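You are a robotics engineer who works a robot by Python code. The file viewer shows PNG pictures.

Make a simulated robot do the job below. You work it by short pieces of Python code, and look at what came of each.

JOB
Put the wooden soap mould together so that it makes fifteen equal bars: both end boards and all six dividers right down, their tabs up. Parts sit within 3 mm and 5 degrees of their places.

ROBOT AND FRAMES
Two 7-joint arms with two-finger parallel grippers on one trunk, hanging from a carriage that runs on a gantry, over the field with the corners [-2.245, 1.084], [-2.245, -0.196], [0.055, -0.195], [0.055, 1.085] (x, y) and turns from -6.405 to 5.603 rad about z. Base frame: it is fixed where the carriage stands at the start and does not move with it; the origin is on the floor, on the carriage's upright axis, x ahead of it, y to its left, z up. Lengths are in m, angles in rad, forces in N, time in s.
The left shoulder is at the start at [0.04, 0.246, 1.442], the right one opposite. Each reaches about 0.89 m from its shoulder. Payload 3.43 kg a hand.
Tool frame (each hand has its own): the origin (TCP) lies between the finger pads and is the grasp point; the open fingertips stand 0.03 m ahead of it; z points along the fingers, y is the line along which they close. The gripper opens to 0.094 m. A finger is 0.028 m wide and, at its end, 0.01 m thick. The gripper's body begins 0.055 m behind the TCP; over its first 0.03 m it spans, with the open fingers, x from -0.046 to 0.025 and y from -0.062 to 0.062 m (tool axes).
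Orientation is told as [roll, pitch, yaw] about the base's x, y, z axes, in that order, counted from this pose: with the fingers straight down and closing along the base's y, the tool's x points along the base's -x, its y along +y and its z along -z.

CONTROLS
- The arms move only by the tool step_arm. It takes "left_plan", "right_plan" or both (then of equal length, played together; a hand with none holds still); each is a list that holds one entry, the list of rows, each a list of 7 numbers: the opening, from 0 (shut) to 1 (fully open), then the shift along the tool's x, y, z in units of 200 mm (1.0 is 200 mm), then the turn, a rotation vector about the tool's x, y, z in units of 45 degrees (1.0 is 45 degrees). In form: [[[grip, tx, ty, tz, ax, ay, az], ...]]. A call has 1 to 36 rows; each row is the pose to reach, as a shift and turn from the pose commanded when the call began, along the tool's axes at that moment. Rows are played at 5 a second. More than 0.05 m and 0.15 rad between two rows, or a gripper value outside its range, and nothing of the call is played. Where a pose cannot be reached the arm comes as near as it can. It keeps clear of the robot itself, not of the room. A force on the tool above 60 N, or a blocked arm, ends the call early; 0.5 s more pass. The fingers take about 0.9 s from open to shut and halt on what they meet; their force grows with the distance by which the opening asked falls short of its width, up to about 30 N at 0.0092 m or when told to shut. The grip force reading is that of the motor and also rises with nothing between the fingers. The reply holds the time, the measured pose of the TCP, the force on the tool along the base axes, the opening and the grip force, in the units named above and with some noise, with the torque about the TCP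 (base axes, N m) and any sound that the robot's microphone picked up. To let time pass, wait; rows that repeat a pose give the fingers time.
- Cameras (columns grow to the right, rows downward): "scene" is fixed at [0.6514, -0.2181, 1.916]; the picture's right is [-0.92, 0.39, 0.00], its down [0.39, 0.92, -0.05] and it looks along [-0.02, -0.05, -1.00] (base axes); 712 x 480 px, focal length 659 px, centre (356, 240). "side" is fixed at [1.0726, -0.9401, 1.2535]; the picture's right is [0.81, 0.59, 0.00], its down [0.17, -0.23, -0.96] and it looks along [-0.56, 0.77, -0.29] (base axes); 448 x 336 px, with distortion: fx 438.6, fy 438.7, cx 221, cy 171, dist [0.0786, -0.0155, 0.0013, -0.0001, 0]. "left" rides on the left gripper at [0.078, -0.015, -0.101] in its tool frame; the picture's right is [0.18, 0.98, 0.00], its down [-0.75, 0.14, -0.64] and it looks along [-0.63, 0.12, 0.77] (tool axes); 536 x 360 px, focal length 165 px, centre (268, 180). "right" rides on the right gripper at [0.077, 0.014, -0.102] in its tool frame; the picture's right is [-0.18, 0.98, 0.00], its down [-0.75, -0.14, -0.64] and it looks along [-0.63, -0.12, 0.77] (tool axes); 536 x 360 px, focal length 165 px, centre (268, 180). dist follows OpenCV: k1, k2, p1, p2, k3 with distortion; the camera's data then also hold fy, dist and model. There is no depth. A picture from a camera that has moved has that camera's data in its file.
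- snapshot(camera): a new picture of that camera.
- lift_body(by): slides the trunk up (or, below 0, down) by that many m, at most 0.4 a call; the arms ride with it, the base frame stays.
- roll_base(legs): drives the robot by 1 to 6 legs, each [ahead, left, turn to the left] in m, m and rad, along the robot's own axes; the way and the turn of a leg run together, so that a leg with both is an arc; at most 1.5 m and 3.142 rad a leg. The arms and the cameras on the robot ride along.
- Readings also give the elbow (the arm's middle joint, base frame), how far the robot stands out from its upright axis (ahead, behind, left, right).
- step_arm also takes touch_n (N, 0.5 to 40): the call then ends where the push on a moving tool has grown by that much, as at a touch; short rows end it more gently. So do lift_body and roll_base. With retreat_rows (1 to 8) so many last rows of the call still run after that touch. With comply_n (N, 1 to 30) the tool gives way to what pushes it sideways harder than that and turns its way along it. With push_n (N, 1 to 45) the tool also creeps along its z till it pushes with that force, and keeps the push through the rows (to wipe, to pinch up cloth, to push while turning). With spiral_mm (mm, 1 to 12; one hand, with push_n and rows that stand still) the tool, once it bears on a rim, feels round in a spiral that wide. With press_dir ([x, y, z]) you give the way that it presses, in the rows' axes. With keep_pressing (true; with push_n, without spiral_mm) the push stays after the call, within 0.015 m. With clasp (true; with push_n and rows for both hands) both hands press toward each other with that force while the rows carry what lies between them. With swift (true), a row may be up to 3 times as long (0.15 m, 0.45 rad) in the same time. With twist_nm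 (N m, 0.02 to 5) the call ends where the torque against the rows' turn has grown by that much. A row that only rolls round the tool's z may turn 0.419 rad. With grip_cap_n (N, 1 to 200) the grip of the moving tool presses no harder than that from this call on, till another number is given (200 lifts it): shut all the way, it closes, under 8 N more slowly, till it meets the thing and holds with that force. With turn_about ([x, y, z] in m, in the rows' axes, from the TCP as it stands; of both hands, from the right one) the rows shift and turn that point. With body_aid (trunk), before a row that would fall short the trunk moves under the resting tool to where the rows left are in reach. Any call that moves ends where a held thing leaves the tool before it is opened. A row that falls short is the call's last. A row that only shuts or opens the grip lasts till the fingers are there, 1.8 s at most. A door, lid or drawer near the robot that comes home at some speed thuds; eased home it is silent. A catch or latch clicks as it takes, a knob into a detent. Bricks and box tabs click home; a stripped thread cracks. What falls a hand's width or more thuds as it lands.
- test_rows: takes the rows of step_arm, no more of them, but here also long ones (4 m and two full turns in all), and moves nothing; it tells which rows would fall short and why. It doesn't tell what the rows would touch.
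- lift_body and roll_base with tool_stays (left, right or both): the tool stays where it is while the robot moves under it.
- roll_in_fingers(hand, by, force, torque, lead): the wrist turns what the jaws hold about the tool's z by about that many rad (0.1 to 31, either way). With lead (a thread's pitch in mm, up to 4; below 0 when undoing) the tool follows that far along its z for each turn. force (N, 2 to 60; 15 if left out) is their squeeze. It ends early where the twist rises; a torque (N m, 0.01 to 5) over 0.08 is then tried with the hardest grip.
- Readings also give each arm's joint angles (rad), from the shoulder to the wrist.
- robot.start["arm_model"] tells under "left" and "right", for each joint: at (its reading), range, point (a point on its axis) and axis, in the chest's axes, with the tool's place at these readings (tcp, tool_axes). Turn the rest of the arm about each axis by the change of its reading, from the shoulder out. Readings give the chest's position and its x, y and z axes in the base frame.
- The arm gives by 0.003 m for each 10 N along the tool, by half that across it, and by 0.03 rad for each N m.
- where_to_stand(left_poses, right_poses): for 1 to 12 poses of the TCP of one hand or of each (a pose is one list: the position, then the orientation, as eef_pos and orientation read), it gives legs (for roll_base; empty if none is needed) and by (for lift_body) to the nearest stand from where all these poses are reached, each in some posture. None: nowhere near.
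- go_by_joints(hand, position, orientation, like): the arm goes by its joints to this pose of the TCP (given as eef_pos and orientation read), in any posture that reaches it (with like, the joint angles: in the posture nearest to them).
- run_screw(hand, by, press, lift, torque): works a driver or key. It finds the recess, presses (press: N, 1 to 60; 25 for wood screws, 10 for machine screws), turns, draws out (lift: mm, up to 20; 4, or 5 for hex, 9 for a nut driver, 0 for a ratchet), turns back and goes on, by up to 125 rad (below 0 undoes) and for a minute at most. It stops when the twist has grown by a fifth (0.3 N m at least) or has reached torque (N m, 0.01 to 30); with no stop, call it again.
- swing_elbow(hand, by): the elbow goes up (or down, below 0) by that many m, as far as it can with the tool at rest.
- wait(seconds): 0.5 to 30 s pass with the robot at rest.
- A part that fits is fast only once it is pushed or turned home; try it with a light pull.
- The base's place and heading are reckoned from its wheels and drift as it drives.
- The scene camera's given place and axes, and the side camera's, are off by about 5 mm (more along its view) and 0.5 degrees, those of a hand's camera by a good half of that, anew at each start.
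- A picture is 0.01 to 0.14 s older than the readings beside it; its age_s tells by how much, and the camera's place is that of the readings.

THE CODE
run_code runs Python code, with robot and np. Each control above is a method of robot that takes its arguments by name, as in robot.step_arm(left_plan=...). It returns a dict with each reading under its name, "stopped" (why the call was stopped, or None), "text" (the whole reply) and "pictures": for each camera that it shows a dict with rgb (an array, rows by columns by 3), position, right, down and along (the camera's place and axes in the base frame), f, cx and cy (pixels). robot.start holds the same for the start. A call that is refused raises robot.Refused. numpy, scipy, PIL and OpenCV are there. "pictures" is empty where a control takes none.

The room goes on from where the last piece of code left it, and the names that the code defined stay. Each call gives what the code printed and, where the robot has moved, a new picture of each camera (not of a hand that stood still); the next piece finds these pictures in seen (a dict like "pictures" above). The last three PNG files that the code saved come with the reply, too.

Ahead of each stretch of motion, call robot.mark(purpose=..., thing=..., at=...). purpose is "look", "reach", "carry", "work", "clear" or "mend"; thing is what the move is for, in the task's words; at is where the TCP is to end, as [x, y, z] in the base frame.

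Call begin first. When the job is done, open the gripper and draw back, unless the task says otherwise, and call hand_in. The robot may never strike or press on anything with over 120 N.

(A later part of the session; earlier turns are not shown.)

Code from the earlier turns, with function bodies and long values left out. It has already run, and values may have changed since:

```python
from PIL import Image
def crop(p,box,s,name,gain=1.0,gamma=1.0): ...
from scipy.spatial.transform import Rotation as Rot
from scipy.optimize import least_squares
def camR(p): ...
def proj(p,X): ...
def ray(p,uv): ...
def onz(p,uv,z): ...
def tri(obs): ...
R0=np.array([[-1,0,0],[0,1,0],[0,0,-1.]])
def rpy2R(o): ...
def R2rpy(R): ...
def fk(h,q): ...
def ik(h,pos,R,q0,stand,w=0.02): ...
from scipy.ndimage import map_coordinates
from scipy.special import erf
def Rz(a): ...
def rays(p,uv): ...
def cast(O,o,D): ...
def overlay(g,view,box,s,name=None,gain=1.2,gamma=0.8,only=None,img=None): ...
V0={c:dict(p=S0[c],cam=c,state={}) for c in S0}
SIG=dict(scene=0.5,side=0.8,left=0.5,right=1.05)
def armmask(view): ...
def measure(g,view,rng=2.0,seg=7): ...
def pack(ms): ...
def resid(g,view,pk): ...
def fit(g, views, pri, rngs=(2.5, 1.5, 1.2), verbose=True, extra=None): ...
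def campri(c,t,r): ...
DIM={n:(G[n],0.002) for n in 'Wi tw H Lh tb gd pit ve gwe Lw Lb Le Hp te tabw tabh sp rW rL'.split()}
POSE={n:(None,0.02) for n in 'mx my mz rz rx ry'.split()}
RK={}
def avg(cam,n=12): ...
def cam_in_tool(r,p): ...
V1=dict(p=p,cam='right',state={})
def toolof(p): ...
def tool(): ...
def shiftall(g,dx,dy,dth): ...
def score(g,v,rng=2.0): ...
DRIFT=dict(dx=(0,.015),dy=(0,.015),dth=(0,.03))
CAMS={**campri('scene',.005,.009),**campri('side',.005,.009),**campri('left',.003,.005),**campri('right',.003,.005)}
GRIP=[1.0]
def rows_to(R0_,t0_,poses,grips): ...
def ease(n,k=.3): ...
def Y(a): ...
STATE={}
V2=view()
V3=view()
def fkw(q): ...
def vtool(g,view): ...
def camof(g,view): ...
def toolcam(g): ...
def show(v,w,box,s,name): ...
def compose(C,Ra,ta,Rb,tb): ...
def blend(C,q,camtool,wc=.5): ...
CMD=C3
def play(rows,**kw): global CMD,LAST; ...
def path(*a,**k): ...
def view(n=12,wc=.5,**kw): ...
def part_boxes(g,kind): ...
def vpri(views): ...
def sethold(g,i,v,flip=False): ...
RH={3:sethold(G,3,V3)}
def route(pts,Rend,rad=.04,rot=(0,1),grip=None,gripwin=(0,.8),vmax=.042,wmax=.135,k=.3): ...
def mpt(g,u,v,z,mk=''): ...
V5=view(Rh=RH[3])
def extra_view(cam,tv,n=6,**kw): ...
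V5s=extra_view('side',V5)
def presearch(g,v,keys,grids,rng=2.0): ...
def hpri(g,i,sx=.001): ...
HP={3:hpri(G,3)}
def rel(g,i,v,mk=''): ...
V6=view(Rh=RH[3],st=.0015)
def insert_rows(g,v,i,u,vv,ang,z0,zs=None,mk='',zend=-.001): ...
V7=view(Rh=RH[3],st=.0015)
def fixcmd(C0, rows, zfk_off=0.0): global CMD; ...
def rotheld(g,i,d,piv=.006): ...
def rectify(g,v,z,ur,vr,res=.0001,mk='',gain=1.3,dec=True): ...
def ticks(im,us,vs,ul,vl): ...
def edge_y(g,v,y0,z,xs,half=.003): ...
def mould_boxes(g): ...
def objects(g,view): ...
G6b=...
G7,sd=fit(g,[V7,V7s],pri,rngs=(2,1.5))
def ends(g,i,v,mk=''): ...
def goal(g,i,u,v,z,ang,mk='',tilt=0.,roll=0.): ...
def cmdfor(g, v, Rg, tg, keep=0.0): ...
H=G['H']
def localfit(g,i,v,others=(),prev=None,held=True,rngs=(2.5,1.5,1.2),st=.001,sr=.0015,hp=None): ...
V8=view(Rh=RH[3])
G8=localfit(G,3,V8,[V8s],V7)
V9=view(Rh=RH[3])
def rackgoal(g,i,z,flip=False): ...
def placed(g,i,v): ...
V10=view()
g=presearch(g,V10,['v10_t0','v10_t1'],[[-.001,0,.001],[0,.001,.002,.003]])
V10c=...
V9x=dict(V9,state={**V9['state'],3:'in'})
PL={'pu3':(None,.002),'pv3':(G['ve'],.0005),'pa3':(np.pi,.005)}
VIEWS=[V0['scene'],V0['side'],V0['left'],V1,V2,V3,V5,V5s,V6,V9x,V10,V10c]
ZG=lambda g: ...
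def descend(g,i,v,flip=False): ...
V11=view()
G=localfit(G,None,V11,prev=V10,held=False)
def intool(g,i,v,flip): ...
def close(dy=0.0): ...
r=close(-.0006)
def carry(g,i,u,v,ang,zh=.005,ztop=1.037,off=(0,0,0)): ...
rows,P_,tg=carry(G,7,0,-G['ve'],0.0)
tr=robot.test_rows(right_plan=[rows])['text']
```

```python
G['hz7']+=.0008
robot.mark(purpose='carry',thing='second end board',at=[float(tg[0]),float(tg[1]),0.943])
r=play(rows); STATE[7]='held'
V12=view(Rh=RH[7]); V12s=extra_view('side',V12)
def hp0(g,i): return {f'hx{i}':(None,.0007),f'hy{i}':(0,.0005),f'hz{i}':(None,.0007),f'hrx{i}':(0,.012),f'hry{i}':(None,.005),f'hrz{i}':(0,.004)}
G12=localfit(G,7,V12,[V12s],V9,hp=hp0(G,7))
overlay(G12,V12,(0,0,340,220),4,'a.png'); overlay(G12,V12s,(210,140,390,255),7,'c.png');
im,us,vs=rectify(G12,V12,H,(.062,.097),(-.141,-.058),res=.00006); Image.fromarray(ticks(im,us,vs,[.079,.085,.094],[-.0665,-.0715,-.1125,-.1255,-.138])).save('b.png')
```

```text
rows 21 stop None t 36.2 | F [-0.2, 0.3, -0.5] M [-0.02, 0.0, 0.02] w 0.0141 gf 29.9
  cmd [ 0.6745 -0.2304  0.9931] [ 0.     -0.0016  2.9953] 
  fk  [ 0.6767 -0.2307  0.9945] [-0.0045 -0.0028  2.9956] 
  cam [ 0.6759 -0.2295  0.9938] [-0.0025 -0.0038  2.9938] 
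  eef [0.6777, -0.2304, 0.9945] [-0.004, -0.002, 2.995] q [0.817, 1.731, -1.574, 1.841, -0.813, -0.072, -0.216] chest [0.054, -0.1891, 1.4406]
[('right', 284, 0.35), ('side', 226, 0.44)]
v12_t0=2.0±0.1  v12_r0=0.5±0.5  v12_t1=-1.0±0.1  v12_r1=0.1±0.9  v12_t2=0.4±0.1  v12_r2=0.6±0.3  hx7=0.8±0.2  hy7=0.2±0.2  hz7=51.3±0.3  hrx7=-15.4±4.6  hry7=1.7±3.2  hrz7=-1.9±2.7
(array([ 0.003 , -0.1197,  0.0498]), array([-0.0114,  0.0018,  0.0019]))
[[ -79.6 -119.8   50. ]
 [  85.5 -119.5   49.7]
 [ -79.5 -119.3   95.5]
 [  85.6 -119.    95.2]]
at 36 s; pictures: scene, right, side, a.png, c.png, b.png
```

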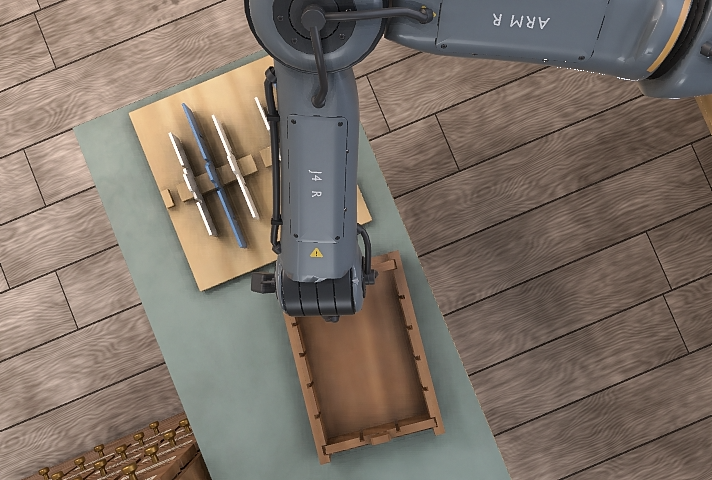

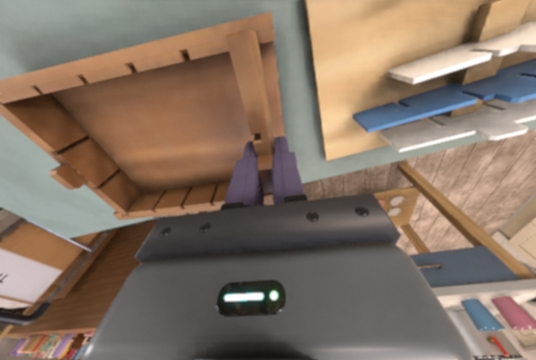

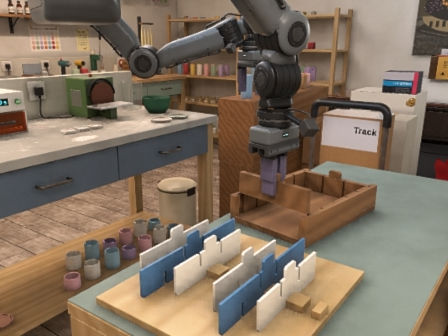

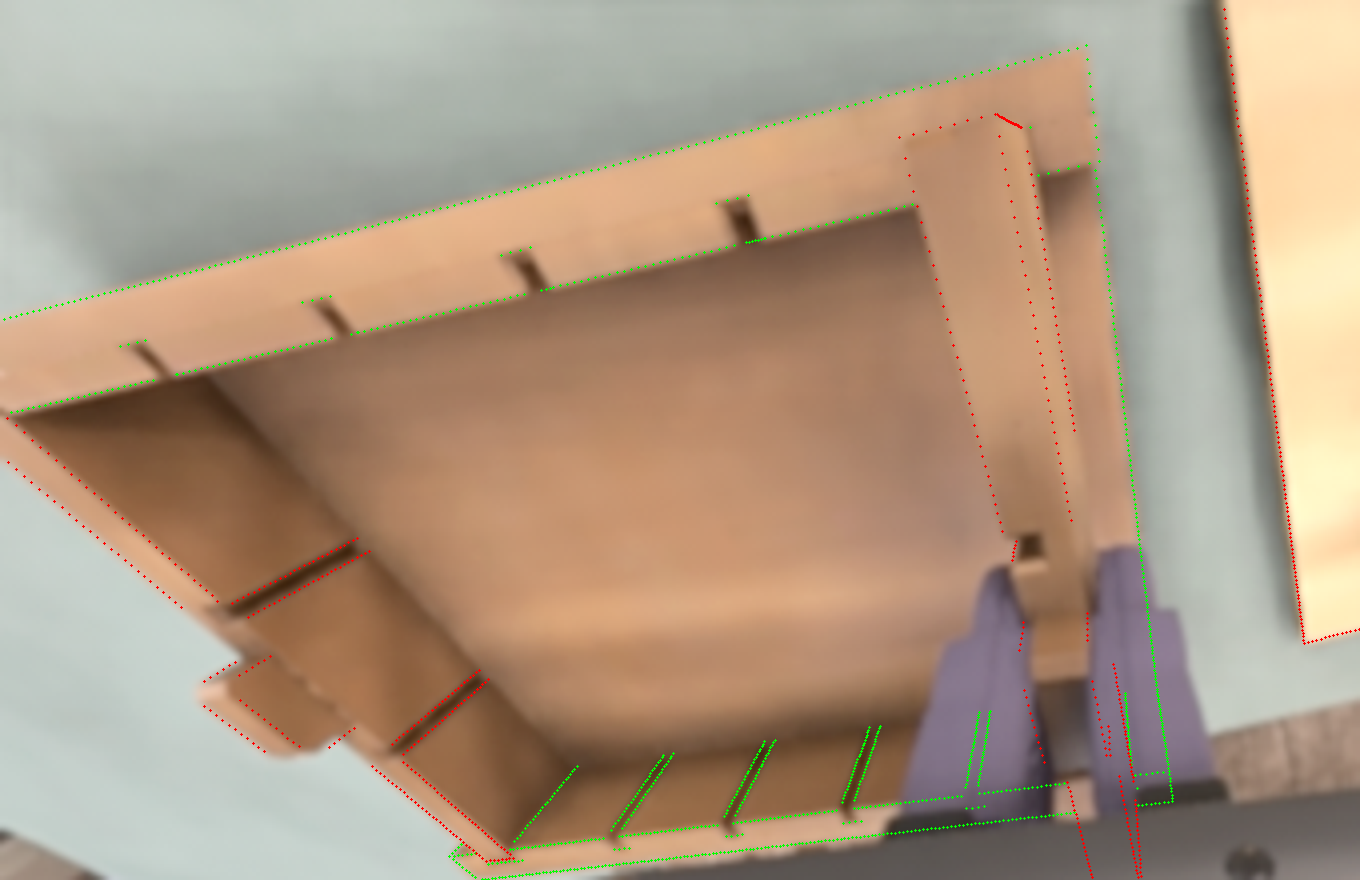

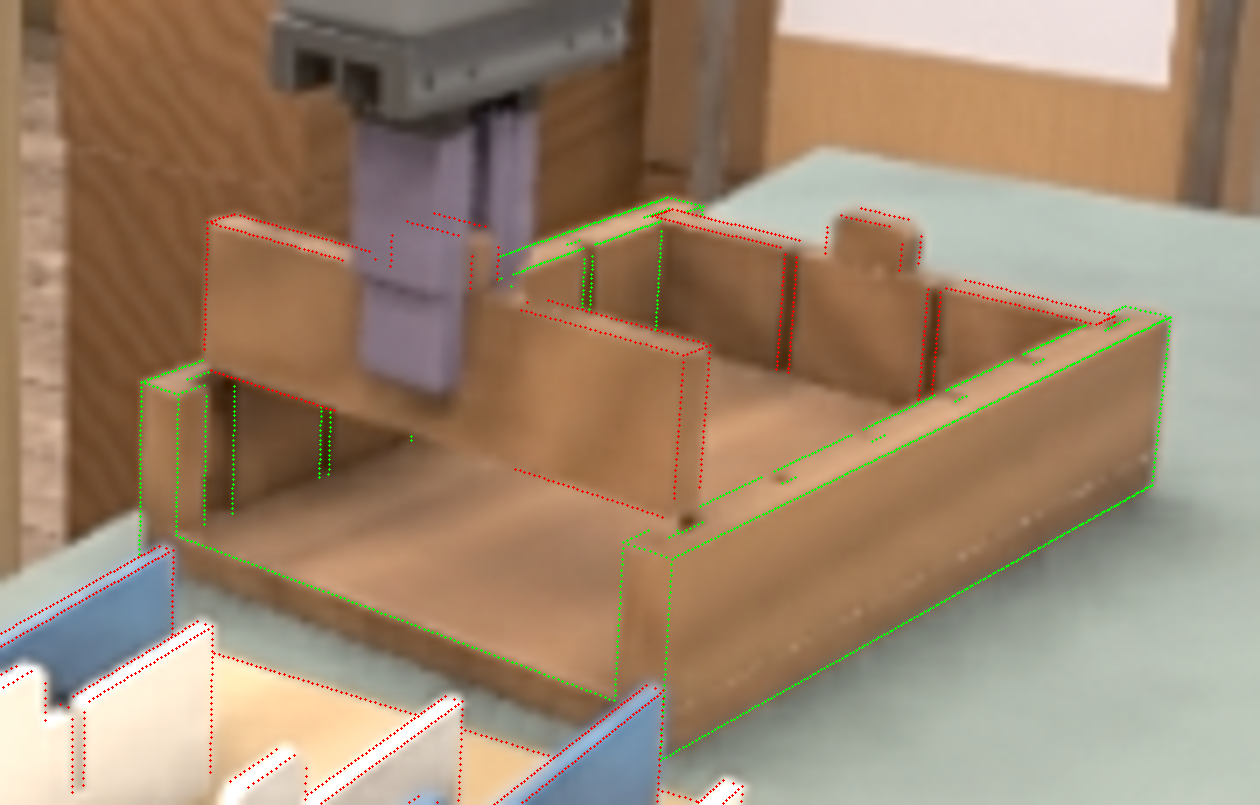

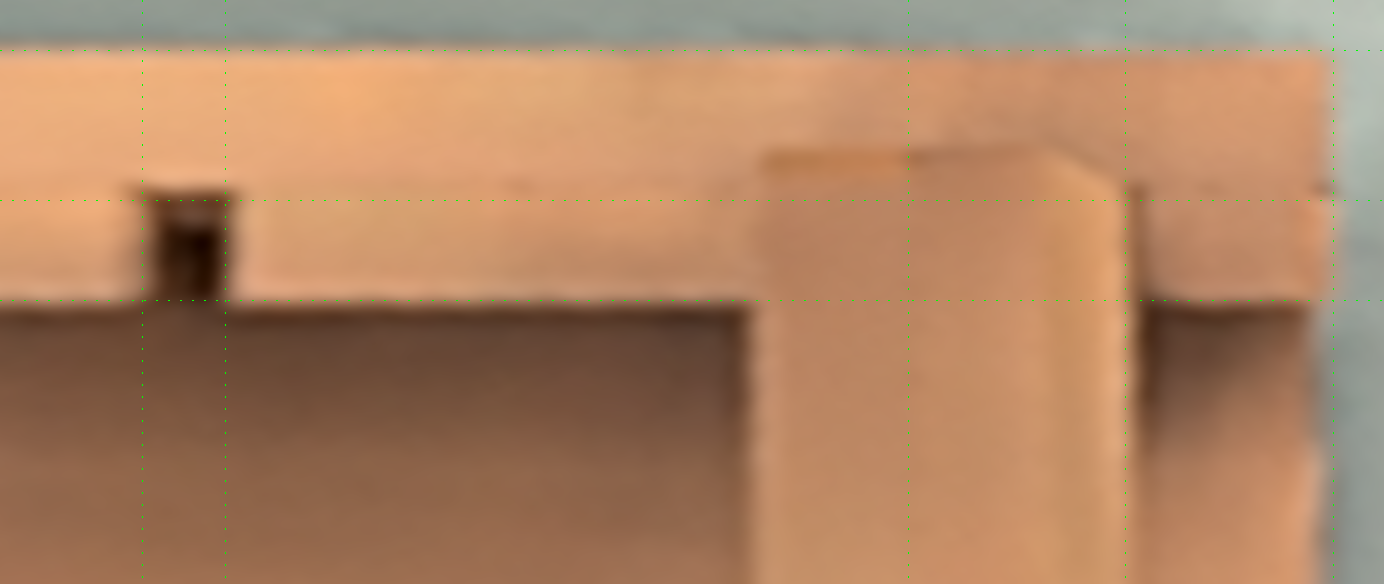

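```python
a=V10['p']['f32']
# upper edge of the gripper body against the table, columns 325..340 and between the fingers
def esf(a,x0,x1,y0,y1,ch=1):
    xs=np.arange(x0,x1); T=[];I=[];e=[]
    for x in xs:
        c=a[y0:y1,x,ch]; lo,hi=c[-1],c[0]; e.append(y0+((c-lo)/(hi-lo)).sum())
    k=np.polyfit(xs,e,1)
    for x in xs: T+=list(np.arange(y0,y1)+.5-np.polyval(k,x)); I+=list(a[y0:y1,x,ch])
    return np.array(T),np.array(I)
for a,box in((V1['p']['f32'],(222,296,196,220)),(V12['p']['f32'],(170,215,203,222))):
    T,I=esf(a,*box); m=abs(T)<5; T,I=T[m],I[m]
    for gm in(1,1.3,1.6,1.9,2.2,2.6):
        f=lambda p:(np.maximum(p[0]+(p[1]-p[0])*.5*(1+erf((T-p[2])/p[3]/1.4142)),1e-6))**(1/gm)*255-I
        s=least_squares(f,[(I.max()/255)**gm,(I.min()/255)**gm,0,1.1]); print(gm,np.round(s.x,3),round(np.sqrt((s.fun**2).mean()),2))
    print([int(I[abs(T-t)<.15].mean()) for t in np.arange(-4,4.1,.5)])
```

```text
1 [0.607 0.193 0.658 0.907] 7.39
1.3 [0.522 0.118 0.57  0.896] 7.38
1.6 [0.45  0.072 0.486 0.885] 7.38
1.9 [0.387 0.044 0.407 0.873] 7.38
2.2 [0.333 0.027 0.331 0.861] 7.37
2.6 [0.273 0.014 0.237 0.844] 7.37
[154, 154, 154, 155, 155, 155, 151, 143, 129, 108, 88, 68, 55, 50, 48, 49, 49]
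Traceback (most recent call last):
  File "code37", line 15, in <module>
    s=least_squares(f,[(I.max()/255)**gm,(I.min()/255)**gm,0,1.1]); print(gm,np.round(s.x,3),round(np.sqrt((s.fun**2).mean()),2))
                        ~~~~~^^
ValueError: zero-size array to reduction operation maximum which has no identity
at 36 s; pictures: none, as the robot has not moved
```

```python
def esf_test(a,x0,x1,y0,y1):
    xs=np.arange(x0,x1); ys=np.arange(y0,y1)+.5; I=a[y0:y1,x0:x1,1].astype(float)
    e=np.array([ys[0]+.5+np.argmax(np.abs(np.diff(I[:,j]))) for j in range(len(xs))]); k=np.polyfit(xs,e,1)
    for gm in(1,1.4,1.8,2.2,2.6):
        def f(p):
            out=[]
            for j,x in enumerate(xs):
                t=ys-(p[0]+p[1]*(x-xs.mean())); m=np.abs(ys-np.polyval(k,x))<5; c=I[m,j]; hi,lo=(c[0]/255)**gm,(c[-1]/255)**gm
                out.append((hi+(lo-hi)*.5*(1+erf(t[m]/p[2]/1.4142)))**(1/gm)*255-c)
            return np.concatenate(out)
        s=least_squares(f,[np.polyval(k,xs.mean()),k[0],1.]); print(gm,np.round(s.x,3),round(np.sqrt((s.fun**2).mean()),2))
esf_test(V1['p']['f32'],225,290,195,222); esf_test(V10['p']['f32'],322,340,185,210)
```

```text
1 [206.603  -0.115   0.828] 2.14
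1.4 [206.503  -0.115   0.817] 2.09
1.8 [206.408  -0.115   0.804] 2.06
2.2 [206.318  -0.115   0.791] 2.03
2.6 [206.235  -0.116   0.777] 2.0
1 [197.962  -0.113   1.002] 4.25
1.4 [197.814  -0.113   0.982] 4.17
1.8 [197.677  -0.113   0.961] 4.1
2.2 [197.552  -0.113   0.939] 4.05
2.6 [197.438  -0.113   0.916] 4.0
at 36 s; pictures: none, as the robot has not moved
```

```python
def skew(a,x0,x1,y0,y1):
    for gm in(1,1.6,2.2,2.8):
        S=[]
        for x in range(x0,x1):
            c=(a[y0:y1,x,1].astype(float)/255)**gm; d=np.diff(c); j=np.abs(d).argmax(); d=d[j-3:j+4]; d=d/d.sum(); t=np.arange(len(d)); m=d@t; S.append((d@(t-m)**3,d@(t-m)**2))
        print(gm,np.median(S,0))
skew(V1['p']['f32'],225,290,195,222); skew(V10['p']['f32'],322,340,185,210)
import inspect
GAM=dict(right=2.2,left=1,scene=1,side=1)
def measure(g,view,rng=2.0,seg=7):
    p=camof(g,view);O=objects(g,view); o=p['position']; gm=GAM[view['cam']]; img=(view['p']['f32']/255)**gm; sg=SIG[view['cam']]
    if 'M' not in view: view['M']=armmask(view)
    M=view['M']; Hh,Ww=M.shape; C=[]
    for k,(R,t,B,E) in O.items():
        if k in view.get('skip',()): continue
        Ew=E@R.T+t; dep=((Ew-o)@p['along']).min(1); UV=proj(p,Ew.reshape(-1,3)).reshape(-1,2,2)
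        for e,(a,b) in enumerate(Ew):
            if dep[e]<.03: continue
            Lp=np.linalg.norm(UV[e,1]-UV[e,0])
            if Lp<3.5 or Lp>1500: continue
            n=max(1,int((Lp-2)/seg)); mg=1.2/Lp
            for j in range(n):
                s0=mg+(1-2*mg)*j/n; s1=mg+(1-2*mg)*(j+1)/n; C.append((k,e,(s0+s1)/2,a+(b-a)*s0,a+(b-a)*s1))
    if not C: return []
    A=np.array([c[3] for c in C]);Bb=np.array([c[4] for c in C]); ok=np.ones(len(C),bool)
    for X in(A,Bb):
        D=X-o;d=np.linalg.norm(D,axis=1); ok&=cast(O,o,D/d[:,None])[0]>d-.0004
    UA=proj(p,A);UB=proj(p,Bb); U=proj(p,(A+Bb)/2)
    ok&=(U[:,0]>8)&(U[:,0]<Ww-8)&(U[:,1]>8)&(U[:,1]<Hh-8)
    idx=np.nonzero(ok)[0]; T=UB-UA; N=np.stack([-T[:,1],T[:,0]],1)/np.linalg.norm(T,axis=1)[:,None]
    Wn=2.0+2*sg+rng*.6; tf=np.arange(-Wn-1,Wn+1.01,.1)+.05; tt=np.arange(-Wn,Wn+.01,.5)
    F=cast(O,o,rays(p,(U[idx,None,:]+tf[None,:,None]*N[idx,None,:]).reshape(-1,2)))[1].reshape(len(idx),-1)
    ss=np.arange(-rng,rng+.001,.1); out=[]
    for f,i in zip(F,idx):
        tr=(tf[1:]+tf[:-1])[f[1:]!=f[:-1]]/2
        if not len(tr) or np.abs(tr).min()>.2: continue
        tr=tr-tr[np.abs(tr).argmin()]; t2=[0.]
        for x in sorted(tr,key=abs):
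            if min(abs(x-y) for y in t2)>.6: t2.append(x)
        tr=np.array(t2)
        if len(tr)>4: continue
        al=np.linspace(0,1,max(3,int(np.linalg.norm(T[i]))+1))
        Pp=UA[i]+al[:,None,None]*T[i]+tt[None,:,None]*N[i]-.5
        xi=np.clip(np.round(Pp[...,0]).astype(int),0,Ww-1);yi=np.clip(np.round(Pp[...,1]).astype(int),0,Hh-1)
        if M[yi,xi].any(): continue
        I=np.stack([map_coordinates(img[...,c],[Pp[...,1],Pp[...,0]],order=1,mode='nearest').mean(0) for c in range(3)],1)
        I=I*255/gm*np.maximum(I.mean(0),.01)**(1/gm-1)
        se=np.sqrt(sg*sg+.17)*1.4142
        Bs=.5*erf((tt[None,:,None]-tr[None,None,:]-ss[:,None,None])/se)
        Bs=np.concatenate([Bs,np.ones(Bs.shape[:2]+(1,)),np.broadcast_to((tt/Wn*.3)[None,:,None],Bs.shape[:2]+(1,))],2)
        reg=np.diag([.01]*len(tr)+[0,.05]); BtI=np.einsum('stk,tc->skc',Bs,I)
        co=np.linalg.solve(np.einsum('stk,stl->skl',Bs,Bs)+reg,BtI); sse=(I*I).sum()-(co*BtI).sum((1,2))
        j=sse.argmin()
        if j<2 or j>len(ss)-3: continue
        cv_=(sse[j-2]+sse[j+2]-2*sse[j])/.04; s=ss[j]-.1*.5*(sse[j+1]-sse[j-1])/(sse[j+1]+sse[j-1]-2*sse[j]+1e-9)
        if np.linalg.norm(co[j,0])<14: continue
        sd=np.sqrt((sse[j]+60)/8/(cv_/2+1e-9))
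        if sd>.6: continue
        out.append((C[i][0],C[i][1],C[i][2],U[i]+s*N[i],N[i],np.sqrt((sd*sd+.15**2)*len(tr)),s))
    return out
SIG['right']=0.9; V12['st']=.0015; V11['st']=.0007
VIEWS=[V0['scene'],V0['side'],V0['left'],V1,V2,V3,V5,V5s,V6,V9x,V10,V10c,V11,V12,V12s]
D2=dict(DIM,td=(.004,.001),te=(.012,.001))
for gm in(1,2.2):
    GAM['right']=gm
    g,sd=fit(G12,VIEWS,{**D2,**POSE,**RK,**CAMS,**DRIFT,**vpri(VIEWS),**HP[3],**PL,**hp0(G12,7)},rngs=(1.5,1.2),verbose=('W','tw','H','L','g','pit','ve','te','td','sp','m','h','right'))
    print(ends(g,7,V12),ends(g,3,V6)); 
    if gm==2.2: Glin=g
```

```text
1 [-0.2733  0.6113]
1.6 [0.1852 0.611 ]
2.2 [0.4264 0.5445]
2.8 [0.5575 0.4715]
1 [-0.6098  0.8805]
1.6 [-0.2879  1.0665]
2.2 [-0.1291  1.0851]
2.8 [-0.0386  1.0395]
[('scene', 337, 0.34), ('side', 267, 0.39), ('left', 192, 0.31), ('right', 127, 0.45), ('right', 240, 0.49), ('right', 291, 0.72), ('right', 186, 0.35), ('side', 259, 0.36), ('right', 167, 0.39), ('right', 90, 0.47), ('right', 231, 0.4), ('scene', 150, 0.4), ('right', 195, 0.39), ('right', 289, 0.38), ('side', 226, 0.36)]
Wi=79.0±0.1  tw=15.1±0.0  H=45.2±0.1  Lh=137.9±0.2  gd=6.7±0.1  pit=46.1±0.1  ve=118.9±0.3  gwe=12.9±0.3  Lw=83.2±0.1  Lb=116.7±0.2  Le=82.6±0.1  Hp=45.5±0.1  te=12.1±0.1  sp=26.8±0.1  gw=4.5±0.1  td=4.5±0.0  mx=692.7±0.4  my=-112.8±0.4  mz=892.9±0.6  ma=-146.7±1.2  right_t0=0.6±0.3  right_t1=-0.0±0.4  right_t2=0.1±0.5  right_r0=1.7±0.7  right_r1=-2.5±0.9  right_r2=9.4±1.0  hx3=1.7±0.3  hy3=0.2±0.3  hz3=64.0±0.5  hrx3=16.8±3.2  hry3=3.1±3.3  hrz3=0.0±3.0  hx7=0.8±0.3  hy7=0.2±0.3  hz7=51.2±0.5  hrx7=-14.1±4.5  hry7=1.4±3.2  hrz7=-1.5±2.7
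[[ -79.7 -119.8   50.1]
 [  85.6 -119.5   49.7]
 [ -79.6 -119.3   95.5]
 [  85.6 -119.    95.2]] [[ 82.1 120.2  48.1]
 [-83.1 119.5  48.9]
 [ 82.4 119.5  93.6]
 [-82.9 118.7  94.4]]
[('scene', 337, 0.27), ('side', 264, 0.33), ('left', 192, 0.29), ('right', 123, 0.53), ('right', 239, 0.26), ('right', 289, 0.48), ('right', 183, 0.3), ('side', 257, 0.33), ('right', 166, 0.31), ('right', 90, 0.32), ('right', 229, 0.22), ('scene', 152, 0.36), ('right', 194, 0.37), ('right', 286, 0.38), ('side', 228, 0.36)]
Wi=79.0±0.1  tw=15.0±0.0  H=45.3±0.1  Lh=137.9±0.2  gd=6.7±0.1  pit=46.0±0.1  ve=119.0±0.2  gwe=13.2±0.3  Lw=83.2±0.1  Lb=117.0±0.2  Le=82.8±0.1  Hp=45.6±0.1  te=12.0±0.1  sp=27.0±0.1  gw=4.7±0.1  td=4.2±0.0  mx=692.7±0.4  my=-112.8±0.4  mz=892.8±0.6  ma=-146.9±1.2  right_t0=0.6±0.3  right_t1=-0.2±0.4  right_t2=0.1±0.5  right_r0=1.7±0.7  right_r1=-2.4±0.9  right_r2=9.1±1.0  hx3=1.6±0.3  hy3=0.1±0.3  hz3=63.9±0.5  hrx3=15.9±3.2  hry3=3.4±3.3  hrz3=0.8±3.1  hx7=0.7±0.3  hy7=0.3±0.3  hz7=51.4±0.5  hrx7=-16.4±4.4  hry7=1.5±3.2  hrz7=-0.1±2.7
[[ -80.  -119.7   49.9]
 [  85.5 -119.6   49.6]
 [ -79.9 -119.1   95.5]
 [  85.6 -119.    95.2]] [[ 82.  120.2  48.1]
 [-83.5 119.6  48.9]
 [ 82.3 119.4  93.7]
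 [-83.3 118.8  94.5]]
at 36 s; pictures: none, as the robot has not moved
```

```python
G=Glin; H=G['H']
for k,x in dict(Wi=.079,tw=.015,Lh=.138,pit=.046,ve=.119,sp=.027,Lb=.117,te=.012,td=.004,gw=.005,gwe=.013).items(): G[k]=x; DIM[k]=(x,.00005)
G=localfit(G,7,V12,[V12s],V12,rngs=(1.5,1.2))
poses=[cmdfor(G,V12,*goal(G,7,u,vv,z,0.0,roll=ro),keep=.5) for u,vv,z,ro in[(.0012,-.1193,H+.0038,-.008),(0,-.119,H+.0028,-.004),(0,-.119,H+.0015,-.004)]]
rows=rows_to(*CMD,poses,[0]*3); print(np.array(rows)[:,1:]*[200,200,200,785,785,785])
r=play(rows)
V13=view(Rh=RH[7]); V13s=extra_view('side',V13)
G13=localfit(G,7,V13,[V13s],V12)
im,us,vs=rectify(G13,V13,H,(.062,.097),(-.141,-.058),res=.00006); Image.fromarray(ticks(im,us,vs,[.079,.085,.094],[-.0665,-.0715,-.1125,-.1255,-.138])).save('b.png')
```

```text
[('right', 285, 0.42), ('side', 225, 0.33)]
v12_t0=1.7±0.1  v12_r0=0.1±0.5  v12_t1=-0.9±0.1  v12_r1=0.1±0.9  v12_t2=0.2±0.1  v12_r2=0.3±0.2  hx7=0.7±0.1  hy7=0.3±0.2  hz7=51.4±0.2  hrx7=-18.8±3.4  hry7=1.3±3.1  hrz7=-0.1±2.2
(array([ 0.0027, -0.1198,  0.0498]), array([-0.0151,  0.0021,  0.0004]))
[[ -80.  -119.8   49.9]
 [  85.5 -119.7   49.6]
 [ -79.9 -119.1   95.5]
 [  85.6 -119.1   95.2]]
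[[-1.0823 -0.1     0.316   8.8869  1.2574  0.6695]
 [-2.2806 -0.1953  1.3191 12.8849  1.2585  0.6617]
 [-2.2785 -0.1953  2.6191 12.8849  1.2585  0.6617]]
rows 3 stop None t 37.1 | F [0.2, 0.3, -0.9] M [0.03, 0.02, 0.01] w 0.0141 gf 30.1
  cmd [ 0.6723 -0.2299  0.9904] [-0.0129 -0.0004  2.9947] 
  fk  [ 0.6727 -0.2298  0.9925] [-0.0118  0.0006  2.9938] 
  cam [ 0.6717 -0.2312  0.9905] [-0.011  -0.0013  2.9932] 
  eef [0.6721, -0.2288, 0.9908] [-0.013, 0.0, 2.994] q [0.812, 1.733, -1.581, 1.855, -0.794, -0.084, -0.208] chest [0.0539, -0.1891, 1.4406]
[('right', 315, 0.36), ('side', 232, 0.32)]
v13_t0=-0.1±0.1  v13_r0=0.6±0.5  v13_t1=0.1±0.1  v13_r1=1.0±0.9  v13_t2=-0.1±0.1  v13_r2=1.5±0.2  hx7=0.6±0.2  hy7=0.4±0.2  hz7=51.4±0.2  hrx7=-21.5±2.9  hry7=2.5±3.2  hrz7=0.7±2.1
(array([-0.0025, -0.1185,  0.0472]), array([-0.0097, -0.0011, -0.0004]))
[[ -85.3 -118.5   47.1]
 [  80.2 -118.6   47.3]
 [ -85.4 -118.1   92.7]
 [  80.2 -118.1   92.9]]
at 37 s; pictures: scene, right, side, b.png
```

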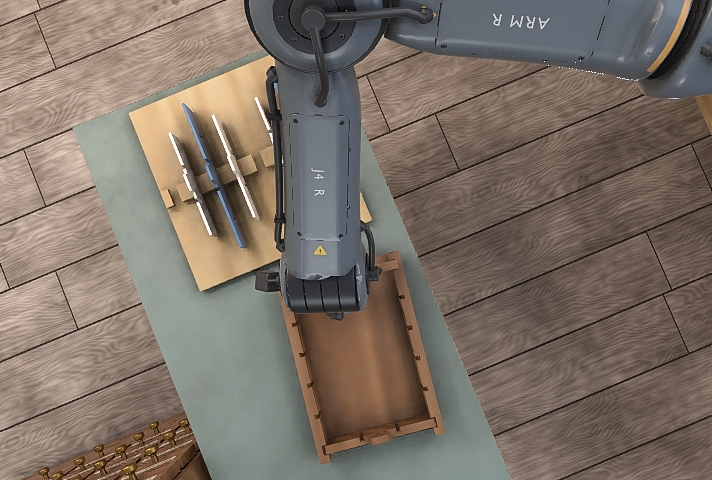

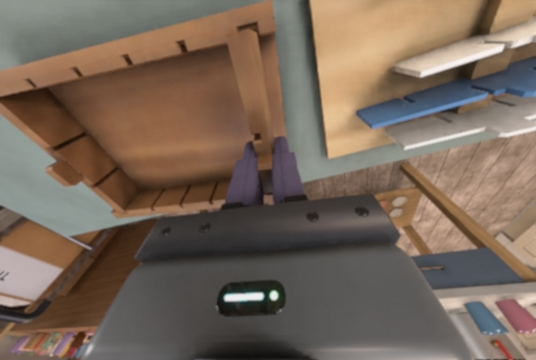

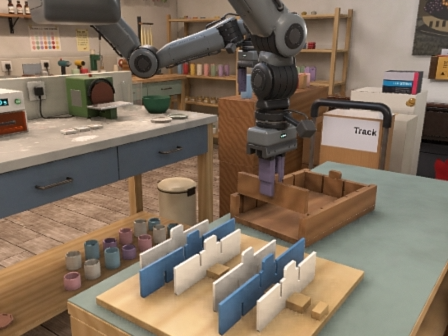

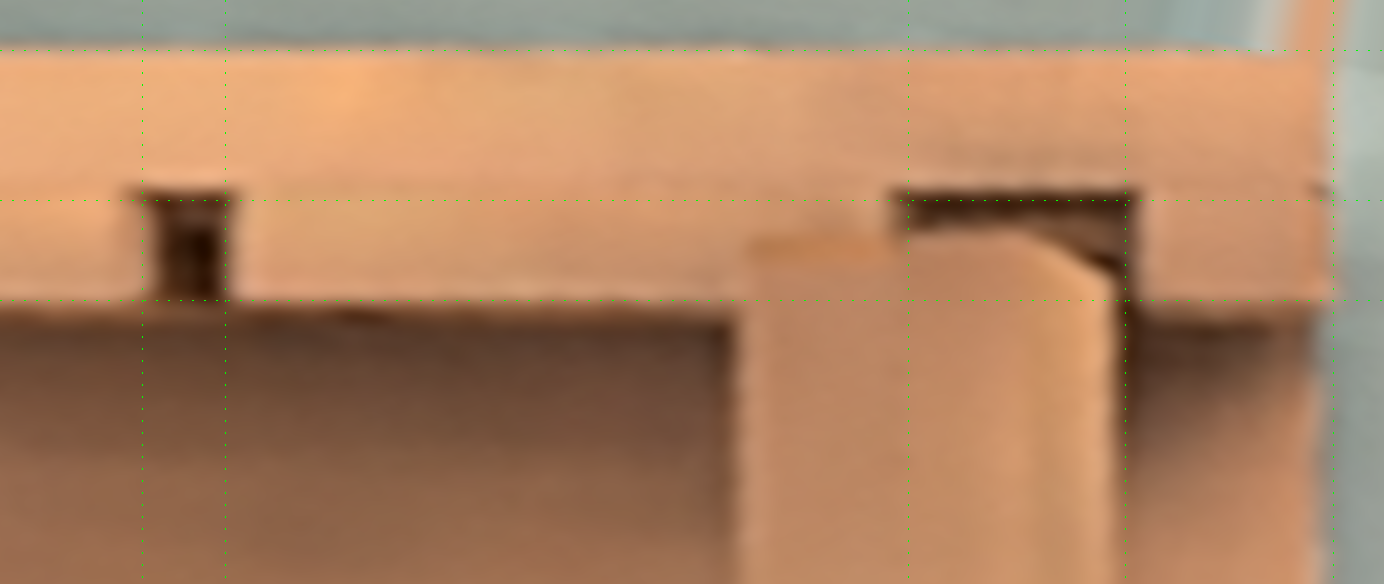

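```python
G=G13
def offs(g,v):
    R,t=vtool(g,v); C=v['cmd']; Rm=Rz(g['ma']); return Rm.T@(t-C[1])*1e3, Rm.T@Rot.from_matrix(R@C[0].T).as_rotvec()*1e3
for v,gg in((V7,G7),(V8,G8)):
    g=dict(G); g.update({k:gg[k] for k in HP[3]}); g['hx3']+=.0008
    g,_=fit(g,[v],{**campri('v'+v['id'],.002,.0015),**{k:(None,s) for k,s in zip(HP[3],(.001,.0005,.0005,.006,.005,.003))}},rngs=(2,1.2),verbose=False)
    G.update({k:g[k] for k in campri('v'+v['id'],1,1)})
for v in(V2,V3,V5,V6,V7,V8,V9,V10,V11,V12,V13):
    a,b=offs(G,v); Rf,tf=fkw(v['q']); print(v['id'],'seen-cmd',a.round(1),b.round(1),' seen-fk',(Rz(G['ma']).T@(vtool(G,v)[1]-tf)*1e3).round(1))
```

```text
2 seen-cmd [-0.   0.3 -0.9] [-2.6  2.9 -2.5]  seen-fk [-0.  -0.4 -0.1]
3 seen-cmd [-0.1 -0.1 -0.5] [ 1.5  2.7 -4.4]  seen-fk [-0.6 -0.  -0.5]
5 seen-cmd [-0.2 -0.2  0.2] [-2.2 -4.6 -5.9]  seen-fk [0.1 0.7 0.3]
6 seen-cmd [-0.4  0.3 -0.2] [-1.2 -0.3 -2.7]  seen-fk [ 0.4 -0.2  0.2]
7 seen-cmd [-0.3 -0.3  0.1] [0.2 3.7 3.3]  seen-fk [0.  0.2 0.5]
8 seen-cmd [ 0.5 -0.7  1.5] [ 4.  -0.9  0.9]  seen-fk [-0.1 -0.   0.1]
9 seen-cmd [ 0.4 -0.3  0.3] [ 0.1 -4.7  2.2]  seen-fk [0.2 0.7 0.3]
10 seen-cmd [-0.2  0.2  1.3] [-1.8  1.9  0.4]  seen-fk [-0.5  0.6  0.4]
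11 seen-cmd [ 0.8 -0.7  0.9] [-2.3  4.2 -0.9]  seen-fk [0.1 0.2 0.7]
12 seen-cmd [ 3.  -0.6  0.9] [ 3.6  1.8 -0.4]  seen-fk [ 0.7 -0.6 -0.5]
13 seen-cmd [0.  0.1 0.9] [-1.1  1.   0.4]  seen-fk [-0.3 -0.  -1.1]
at 37 s; pictures: none, as the robot has not moved
```

```python
def cmdabs(Rg,tg,bias=(0,0,.0006),rb=(0,0,0),g=None):
    Rm=Rz((g or G)['ma']); return Rot.from_rotvec(-Rm@np.array(rb)).as_matrix()@Rg, tg-Rm@np.array(bias)
def down_seq(H,first=()):
    return list(first)+[H+.0005,H-.0008,H-.0022,H-.004,H-.007]+list(np.linspace(H-.007,.004,8)[1:])+[.002,.0005,-.0009]
zs=down_seq(H,[H+.0019,H+.0019,H+.0015])
poses=[cmdabs(*goal(G,7,0,-.119,z,0.0,roll=-.006),bias=(0,0,.0008)) for z in zs]
rows=rows_to(*CMD,poses,[0]*len(poses)); print(np.array(rows)[[0,1,-1],1:]*[200,200,200,785,785,785])
C0=CMD; r=play(rows,touch_n=3.5)
if r['stopped']: fixcmd(C0,rows,-.0005)
V14=view(Rh=RH[7]); V14s=extra_view('side',V14)
G14=localfit(G,7,V14,[V14s],V13); print(offs(G14,V14))
overlay(G14,V14,(0,0,340,220),4,'a.png'); overlay(G14,V14s,(210,140,390,255),7,'c.png');
```

```text
[[ 2.6201  0.5667 -0.1269  2.5699 -2.143  -0.7374]
 [ 2.6201  0.5667 -0.1269  2.5699 -2.143  -0.7374]
 [ 2.6376  1.1866 47.9608  2.5699 -2.143  -0.7374]]
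rows 18 stop stopped in row 18 (right hand): the force on the tool changed by as much as was asked; the commanded pose now lies on the row's line, as far along as the tool got t 41.5 | F [0.3, 0.5, 0.3] M [-0.01, -0.01, -0.01] w 0.0141 gf 30.0
  cmd [ 0.6748 -0.2308  0.9425] [-0.0155 -0.0025  2.9954] 
  fk  [ 0.6747 -0.2307  0.9451] [-0.0114  0.0005  2.9946] 
  cam [ 0.6749 -0.2316  0.9435] [-0.0113 -0.      2.9943] 
  eef [0.6742, -0.2294, 0.944] [-0.013, 0.0, 2.994] q [0.752, 1.63, -1.634, 1.745, -0.681, -0.089, -0.225] chest [0.054, -0.1891, 1.4406]
["stopped in row 18 (right hand): the force on the tool changed by as much as was asked; the commanded pose now lies on the row's line, as far along as the tool got"]
cmd now [ 0.6748 -0.2308  0.9446] [-0.0155 -0.0025  2.9954]
[('right', 283, 0.42), ('side', 235, 0.32)]
v14_t0=-0.2±0.0  v14_r0=0.8±0.4  v14_t1=0.2±0.1  v14_r1=0.2±0.9  v14_t2=-0.6±0.1  v14_r2=0.6±0.2  hx7=0.5±0.3  hy7=0.2±0.2  hz7=51.4±0.2  hrx7=-15.9±2.7  hry7=2.9±3.8  hrz7=0.3±2.1
(array([-0.0002, -0.1187,  0.    ]), array([-0.0037, -0.0028,  0.    ]))
[[ -83.  -118.7   -0.2]
 [  82.6 -118.7    0.3]
 [ -83.1 -118.6   45.4]
 [  82.5 -118.6   45.9]]
(array([-0.2632,  0.2107, -0.3163]), array([-3.3042, -2.3959, -0.3925]))
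at 41 s; pictures: scene, right, side, a.png, c.png
```

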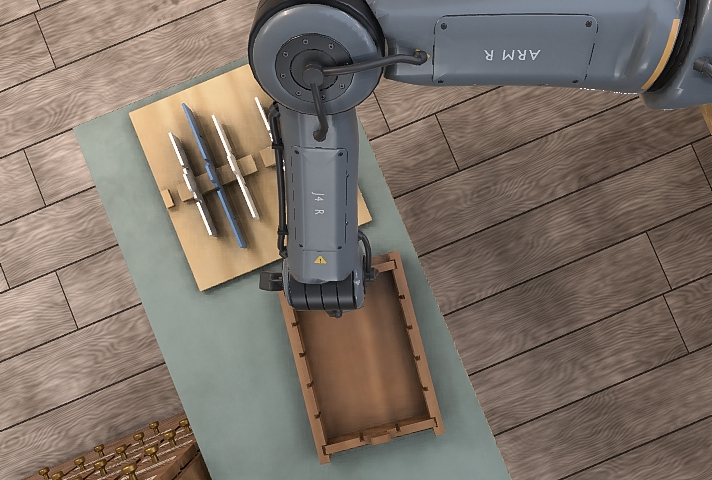

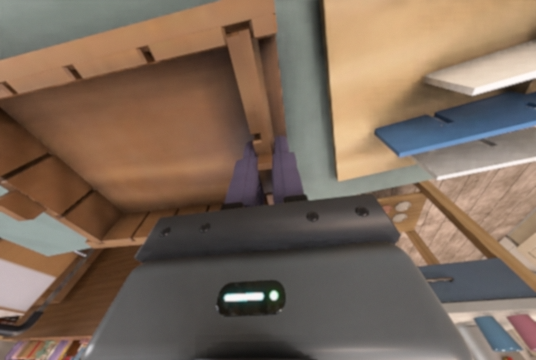

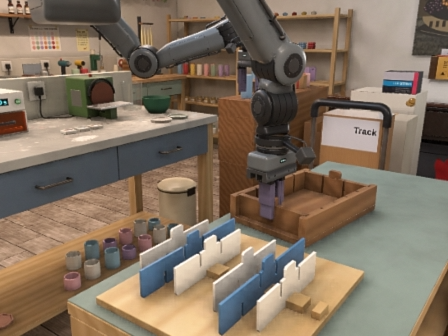

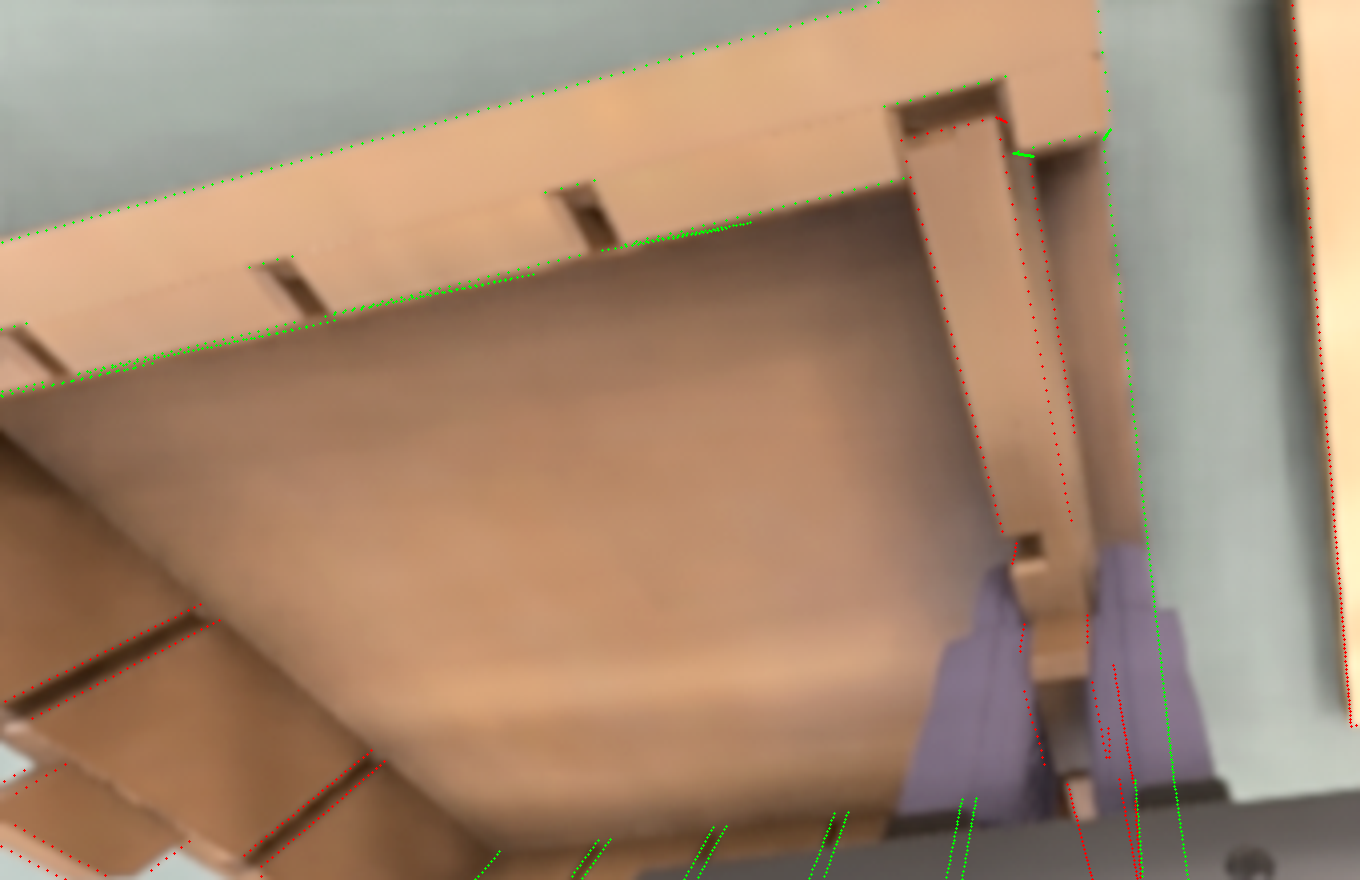

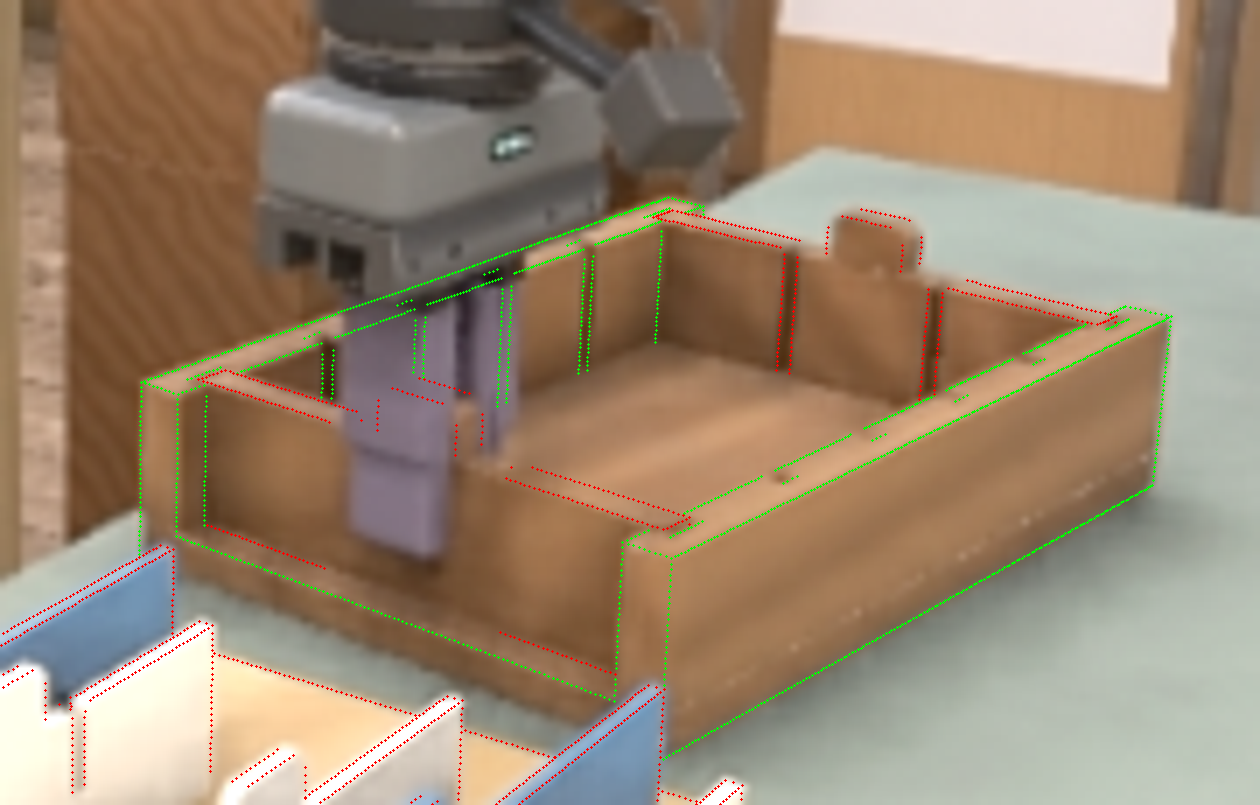

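```python
G=G14; placed(G,7,V14)
def route(pts,Rend,rad,rot=(0,0),grip=None,gripwin=(.2,.7),vmax=.043,wmax=.135,v0=.012,v1=.008,acc=.30):
    R,t=CMD; pts=[t]+[np.array(p,float) for p in pts]; c=[pts[0]]
    for j in range(1,len(pts)-1):
        a,b,d=pts[j-1:j+2]; la,lb=np.linalg.norm(a-b),np.linalg.norm(d-b); rr=rad[j-1]
        A=b+(a-b)/la*min(rr[0],la*(1 if j==1 else .5)); D=b+(d-b)/lb*min(rr[1],lb*(1 if j==len(pts)-2 else .5))
        c+=list(np.linspace(c[-1],A,40)[1:]); u=np.linspace(0,1,40)[1:,None]; c+=list((1-u)**2*A+2*u*(1-u)*b+u*u*D)
    c=np.array(c+list(np.linspace(c[-1],pts[-1],40)[1:])); d=np.r_[0,np.cumsum(np.linalg.norm(np.diff(c,axis=0),axis=1)+1e-9)]
    s=np.linspace(0,d[-1],800); c=np.stack([np.interp(s,d,c[:,j]) for j in range(3)],1); rv=Rot.from_matrix(R.T@Rend).as_rotvec()
    x=np.clip((s-rot[0])/(d[-1]-rot[0]-rot[1]),0,1); a=.6*x+.4*x*x*(3-2*x); sm=(s[1:]+s[:-1])/2; e=d[-1]-sm
    v=np.minimum(vmax,np.minimum(np.sqrt(.003**2+2*.008*sm),np.minimum(np.sqrt(.001**2+2*.004*e),v1+acc*e)))
    m=np.r_[0,np.cumsum(((np.diff(s)/v)**4+(np.diff(a)*np.linalg.norm(rv)/wmax)**4)**.25)]
    n=int(np.ceil(m[-1])); e=np.arange(1,n+1)/n*m[-1]
    P_=np.stack([np.interp(e,m,c[:,j]) for j in range(3)],1); aa=np.interp(e,m,a); ss=np.interp(e,m,s)
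    g1=GRIP[0] if grip is None else grip; gg=GRIP[0]+(g1-GRIP[0])*np.clip((ss/d[-1]-gripwin[0])/(gripwin[1]-gripwin[0]),0,1)
    return rows_to(R,t,[(R@Rot.from_rotvec(rv*x).as_matrix(),p) for x,p in zip(aa,P_)],gg),np.c_[P_,aa]
def fetch(g,i,name,prevname,open0,show=False):
    t=CMD[1]; Rg=Y(g['ra']+np.pi/2); tg=np.array([g[f'x{i}'],g[f'y{i}'],ZG(g)])
    GRIP[0]=open0
    rows,P_=route([[t[0],t[1],1.022],[tg[0],tg[1],1.022],tg],Rg,rad=[(.03,.05),(.05,.027)],rot=(.055,.06),grip=.21)
    if show: print(P_)
    tr=robot.test_rows(right_plan=[rows])['text']; print(tr); assert 'every row is in reach' in tr
    robot.mark(purpose='clear',thing=prevname,at=[float(t[0]),float(t[1]),1.0])
    r=play([[open0,0,0,0,0,0,0]]); assert r['right_finger_force']<3
    robot.mark(purpose='reach',thing=name,at=[float(x) for x in tg])
    r=play(rows); assert not r['stopped']
    v=view(); g=localfit(g,None,v,held=False,st=.0015); intool(g,i,v,False); print(offs(g,v))
    overlay(g,v,(100,0,440,220),4,'a.png'); return g,v
G,V15=fetch(G,2,'white divider with top slots','second end board',.27,True)
```

```text
[[ 0.6748 -0.2308  0.9515  0.    ]
 [ 0.6748 -0.2308  0.9664  0.    ]
 [ 0.6748 -0.2308  0.9891  0.    ]
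 [ 0.6755 -0.2411  1.013   0.0493]
 [ 0.6769 -0.2636  1.0209  0.1382]
 [ 0.6783 -0.2848  1.022   0.2306]
 [ 0.6795 -0.3043  1.022   0.3236]
 [ 0.6807 -0.3228  1.022   0.4166]
 [ 0.6818 -0.3409  1.022   0.5095]
 [ 0.683  -0.359   1.022   0.6022]
 [ 0.6842 -0.3774  1.022   0.6942]
 [ 0.6854 -0.3967  1.022   0.785 ]
 [ 0.6867 -0.4171  1.0206  0.8727]
 [ 0.688  -0.4375  1.0132  0.952 ]
 [ 0.6886 -0.4467  0.9946  1.    ]
 [ 0.6886 -0.4467  0.9757  1.    ]
 [ 0.6886 -0.4467  0.9608  1.    ]
 [ 0.6886 -0.4467  0.9499  1.    ]
 [ 0.6886 -0.4467  0.9429  1.    ]
 [ 0.6886 -0.4467  0.9398  1.    ]]
every row is in reach
rows 1 stop None t 42.2 | F [-0.4, 0.2, 0.3] M [0.04, -0.01, -0.04] w 0.0253 gf 0.0
  cmd [ 0.6748 -0.2308  0.9446] [-0.0155 -0.0025  2.9954] 
  fk  [ 0.6749 -0.2302  0.9451] [-0.0133  0.0009  2.9944] 
  cam [ 0.6749 -0.2316  0.9435] [-0.0114  0.      2.9943] 
  eef [0.6742, -0.2294, 0.944] [-0.013, 0.0, 2.994] q [0.752, 1.63, -1.634, 1.745, -0.679, -0.089, -0.225] chest [0.054, -0.1891, 1.4406]
rows 20 stop None t 46.7 | F [-0.2, 0.7, 0.2] M [-0.01, -0.02, 0.01] w 0.0198 gf 0.0
  cmd [ 0.6886 -0.4467  0.9398] [-0.     -0.      1.5705] 
  fk  [ 0.689  -0.4472  0.9407] [-0.0036 -0.0036  1.5697] 
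  cam [ 0.6863 -0.4475  0.9377] [-0.002  -0.0045  1.5697] 
  eef [0.6868, -0.4451, 0.9394] [-0.004, -0.004, 1.573] q [0.979, 1.861, -2.234, 1.576, -0.33, 0.155, 0.89] chest [0.0542, -0.1898, 1.4391]
[('right', 191, 0.66)]
v15_t0=0.0±0.0  v15_r0=0.1±0.8  v15_t1=-0.1±0.1  v15_r1=0.1±0.5  v15_t2=-1.3±0.1  v15_r2=0.1±0.5
part in tool [-0.0001  0.0003  0.0491] [-0.0026  0.0042 -0.001 ]
(array([ 0.26  , -0.3047, -0.924 ]), array([ 4.4981, -2.0114, -0.6655]))
at 47 s; pictures: scene, right, side, a.png
```

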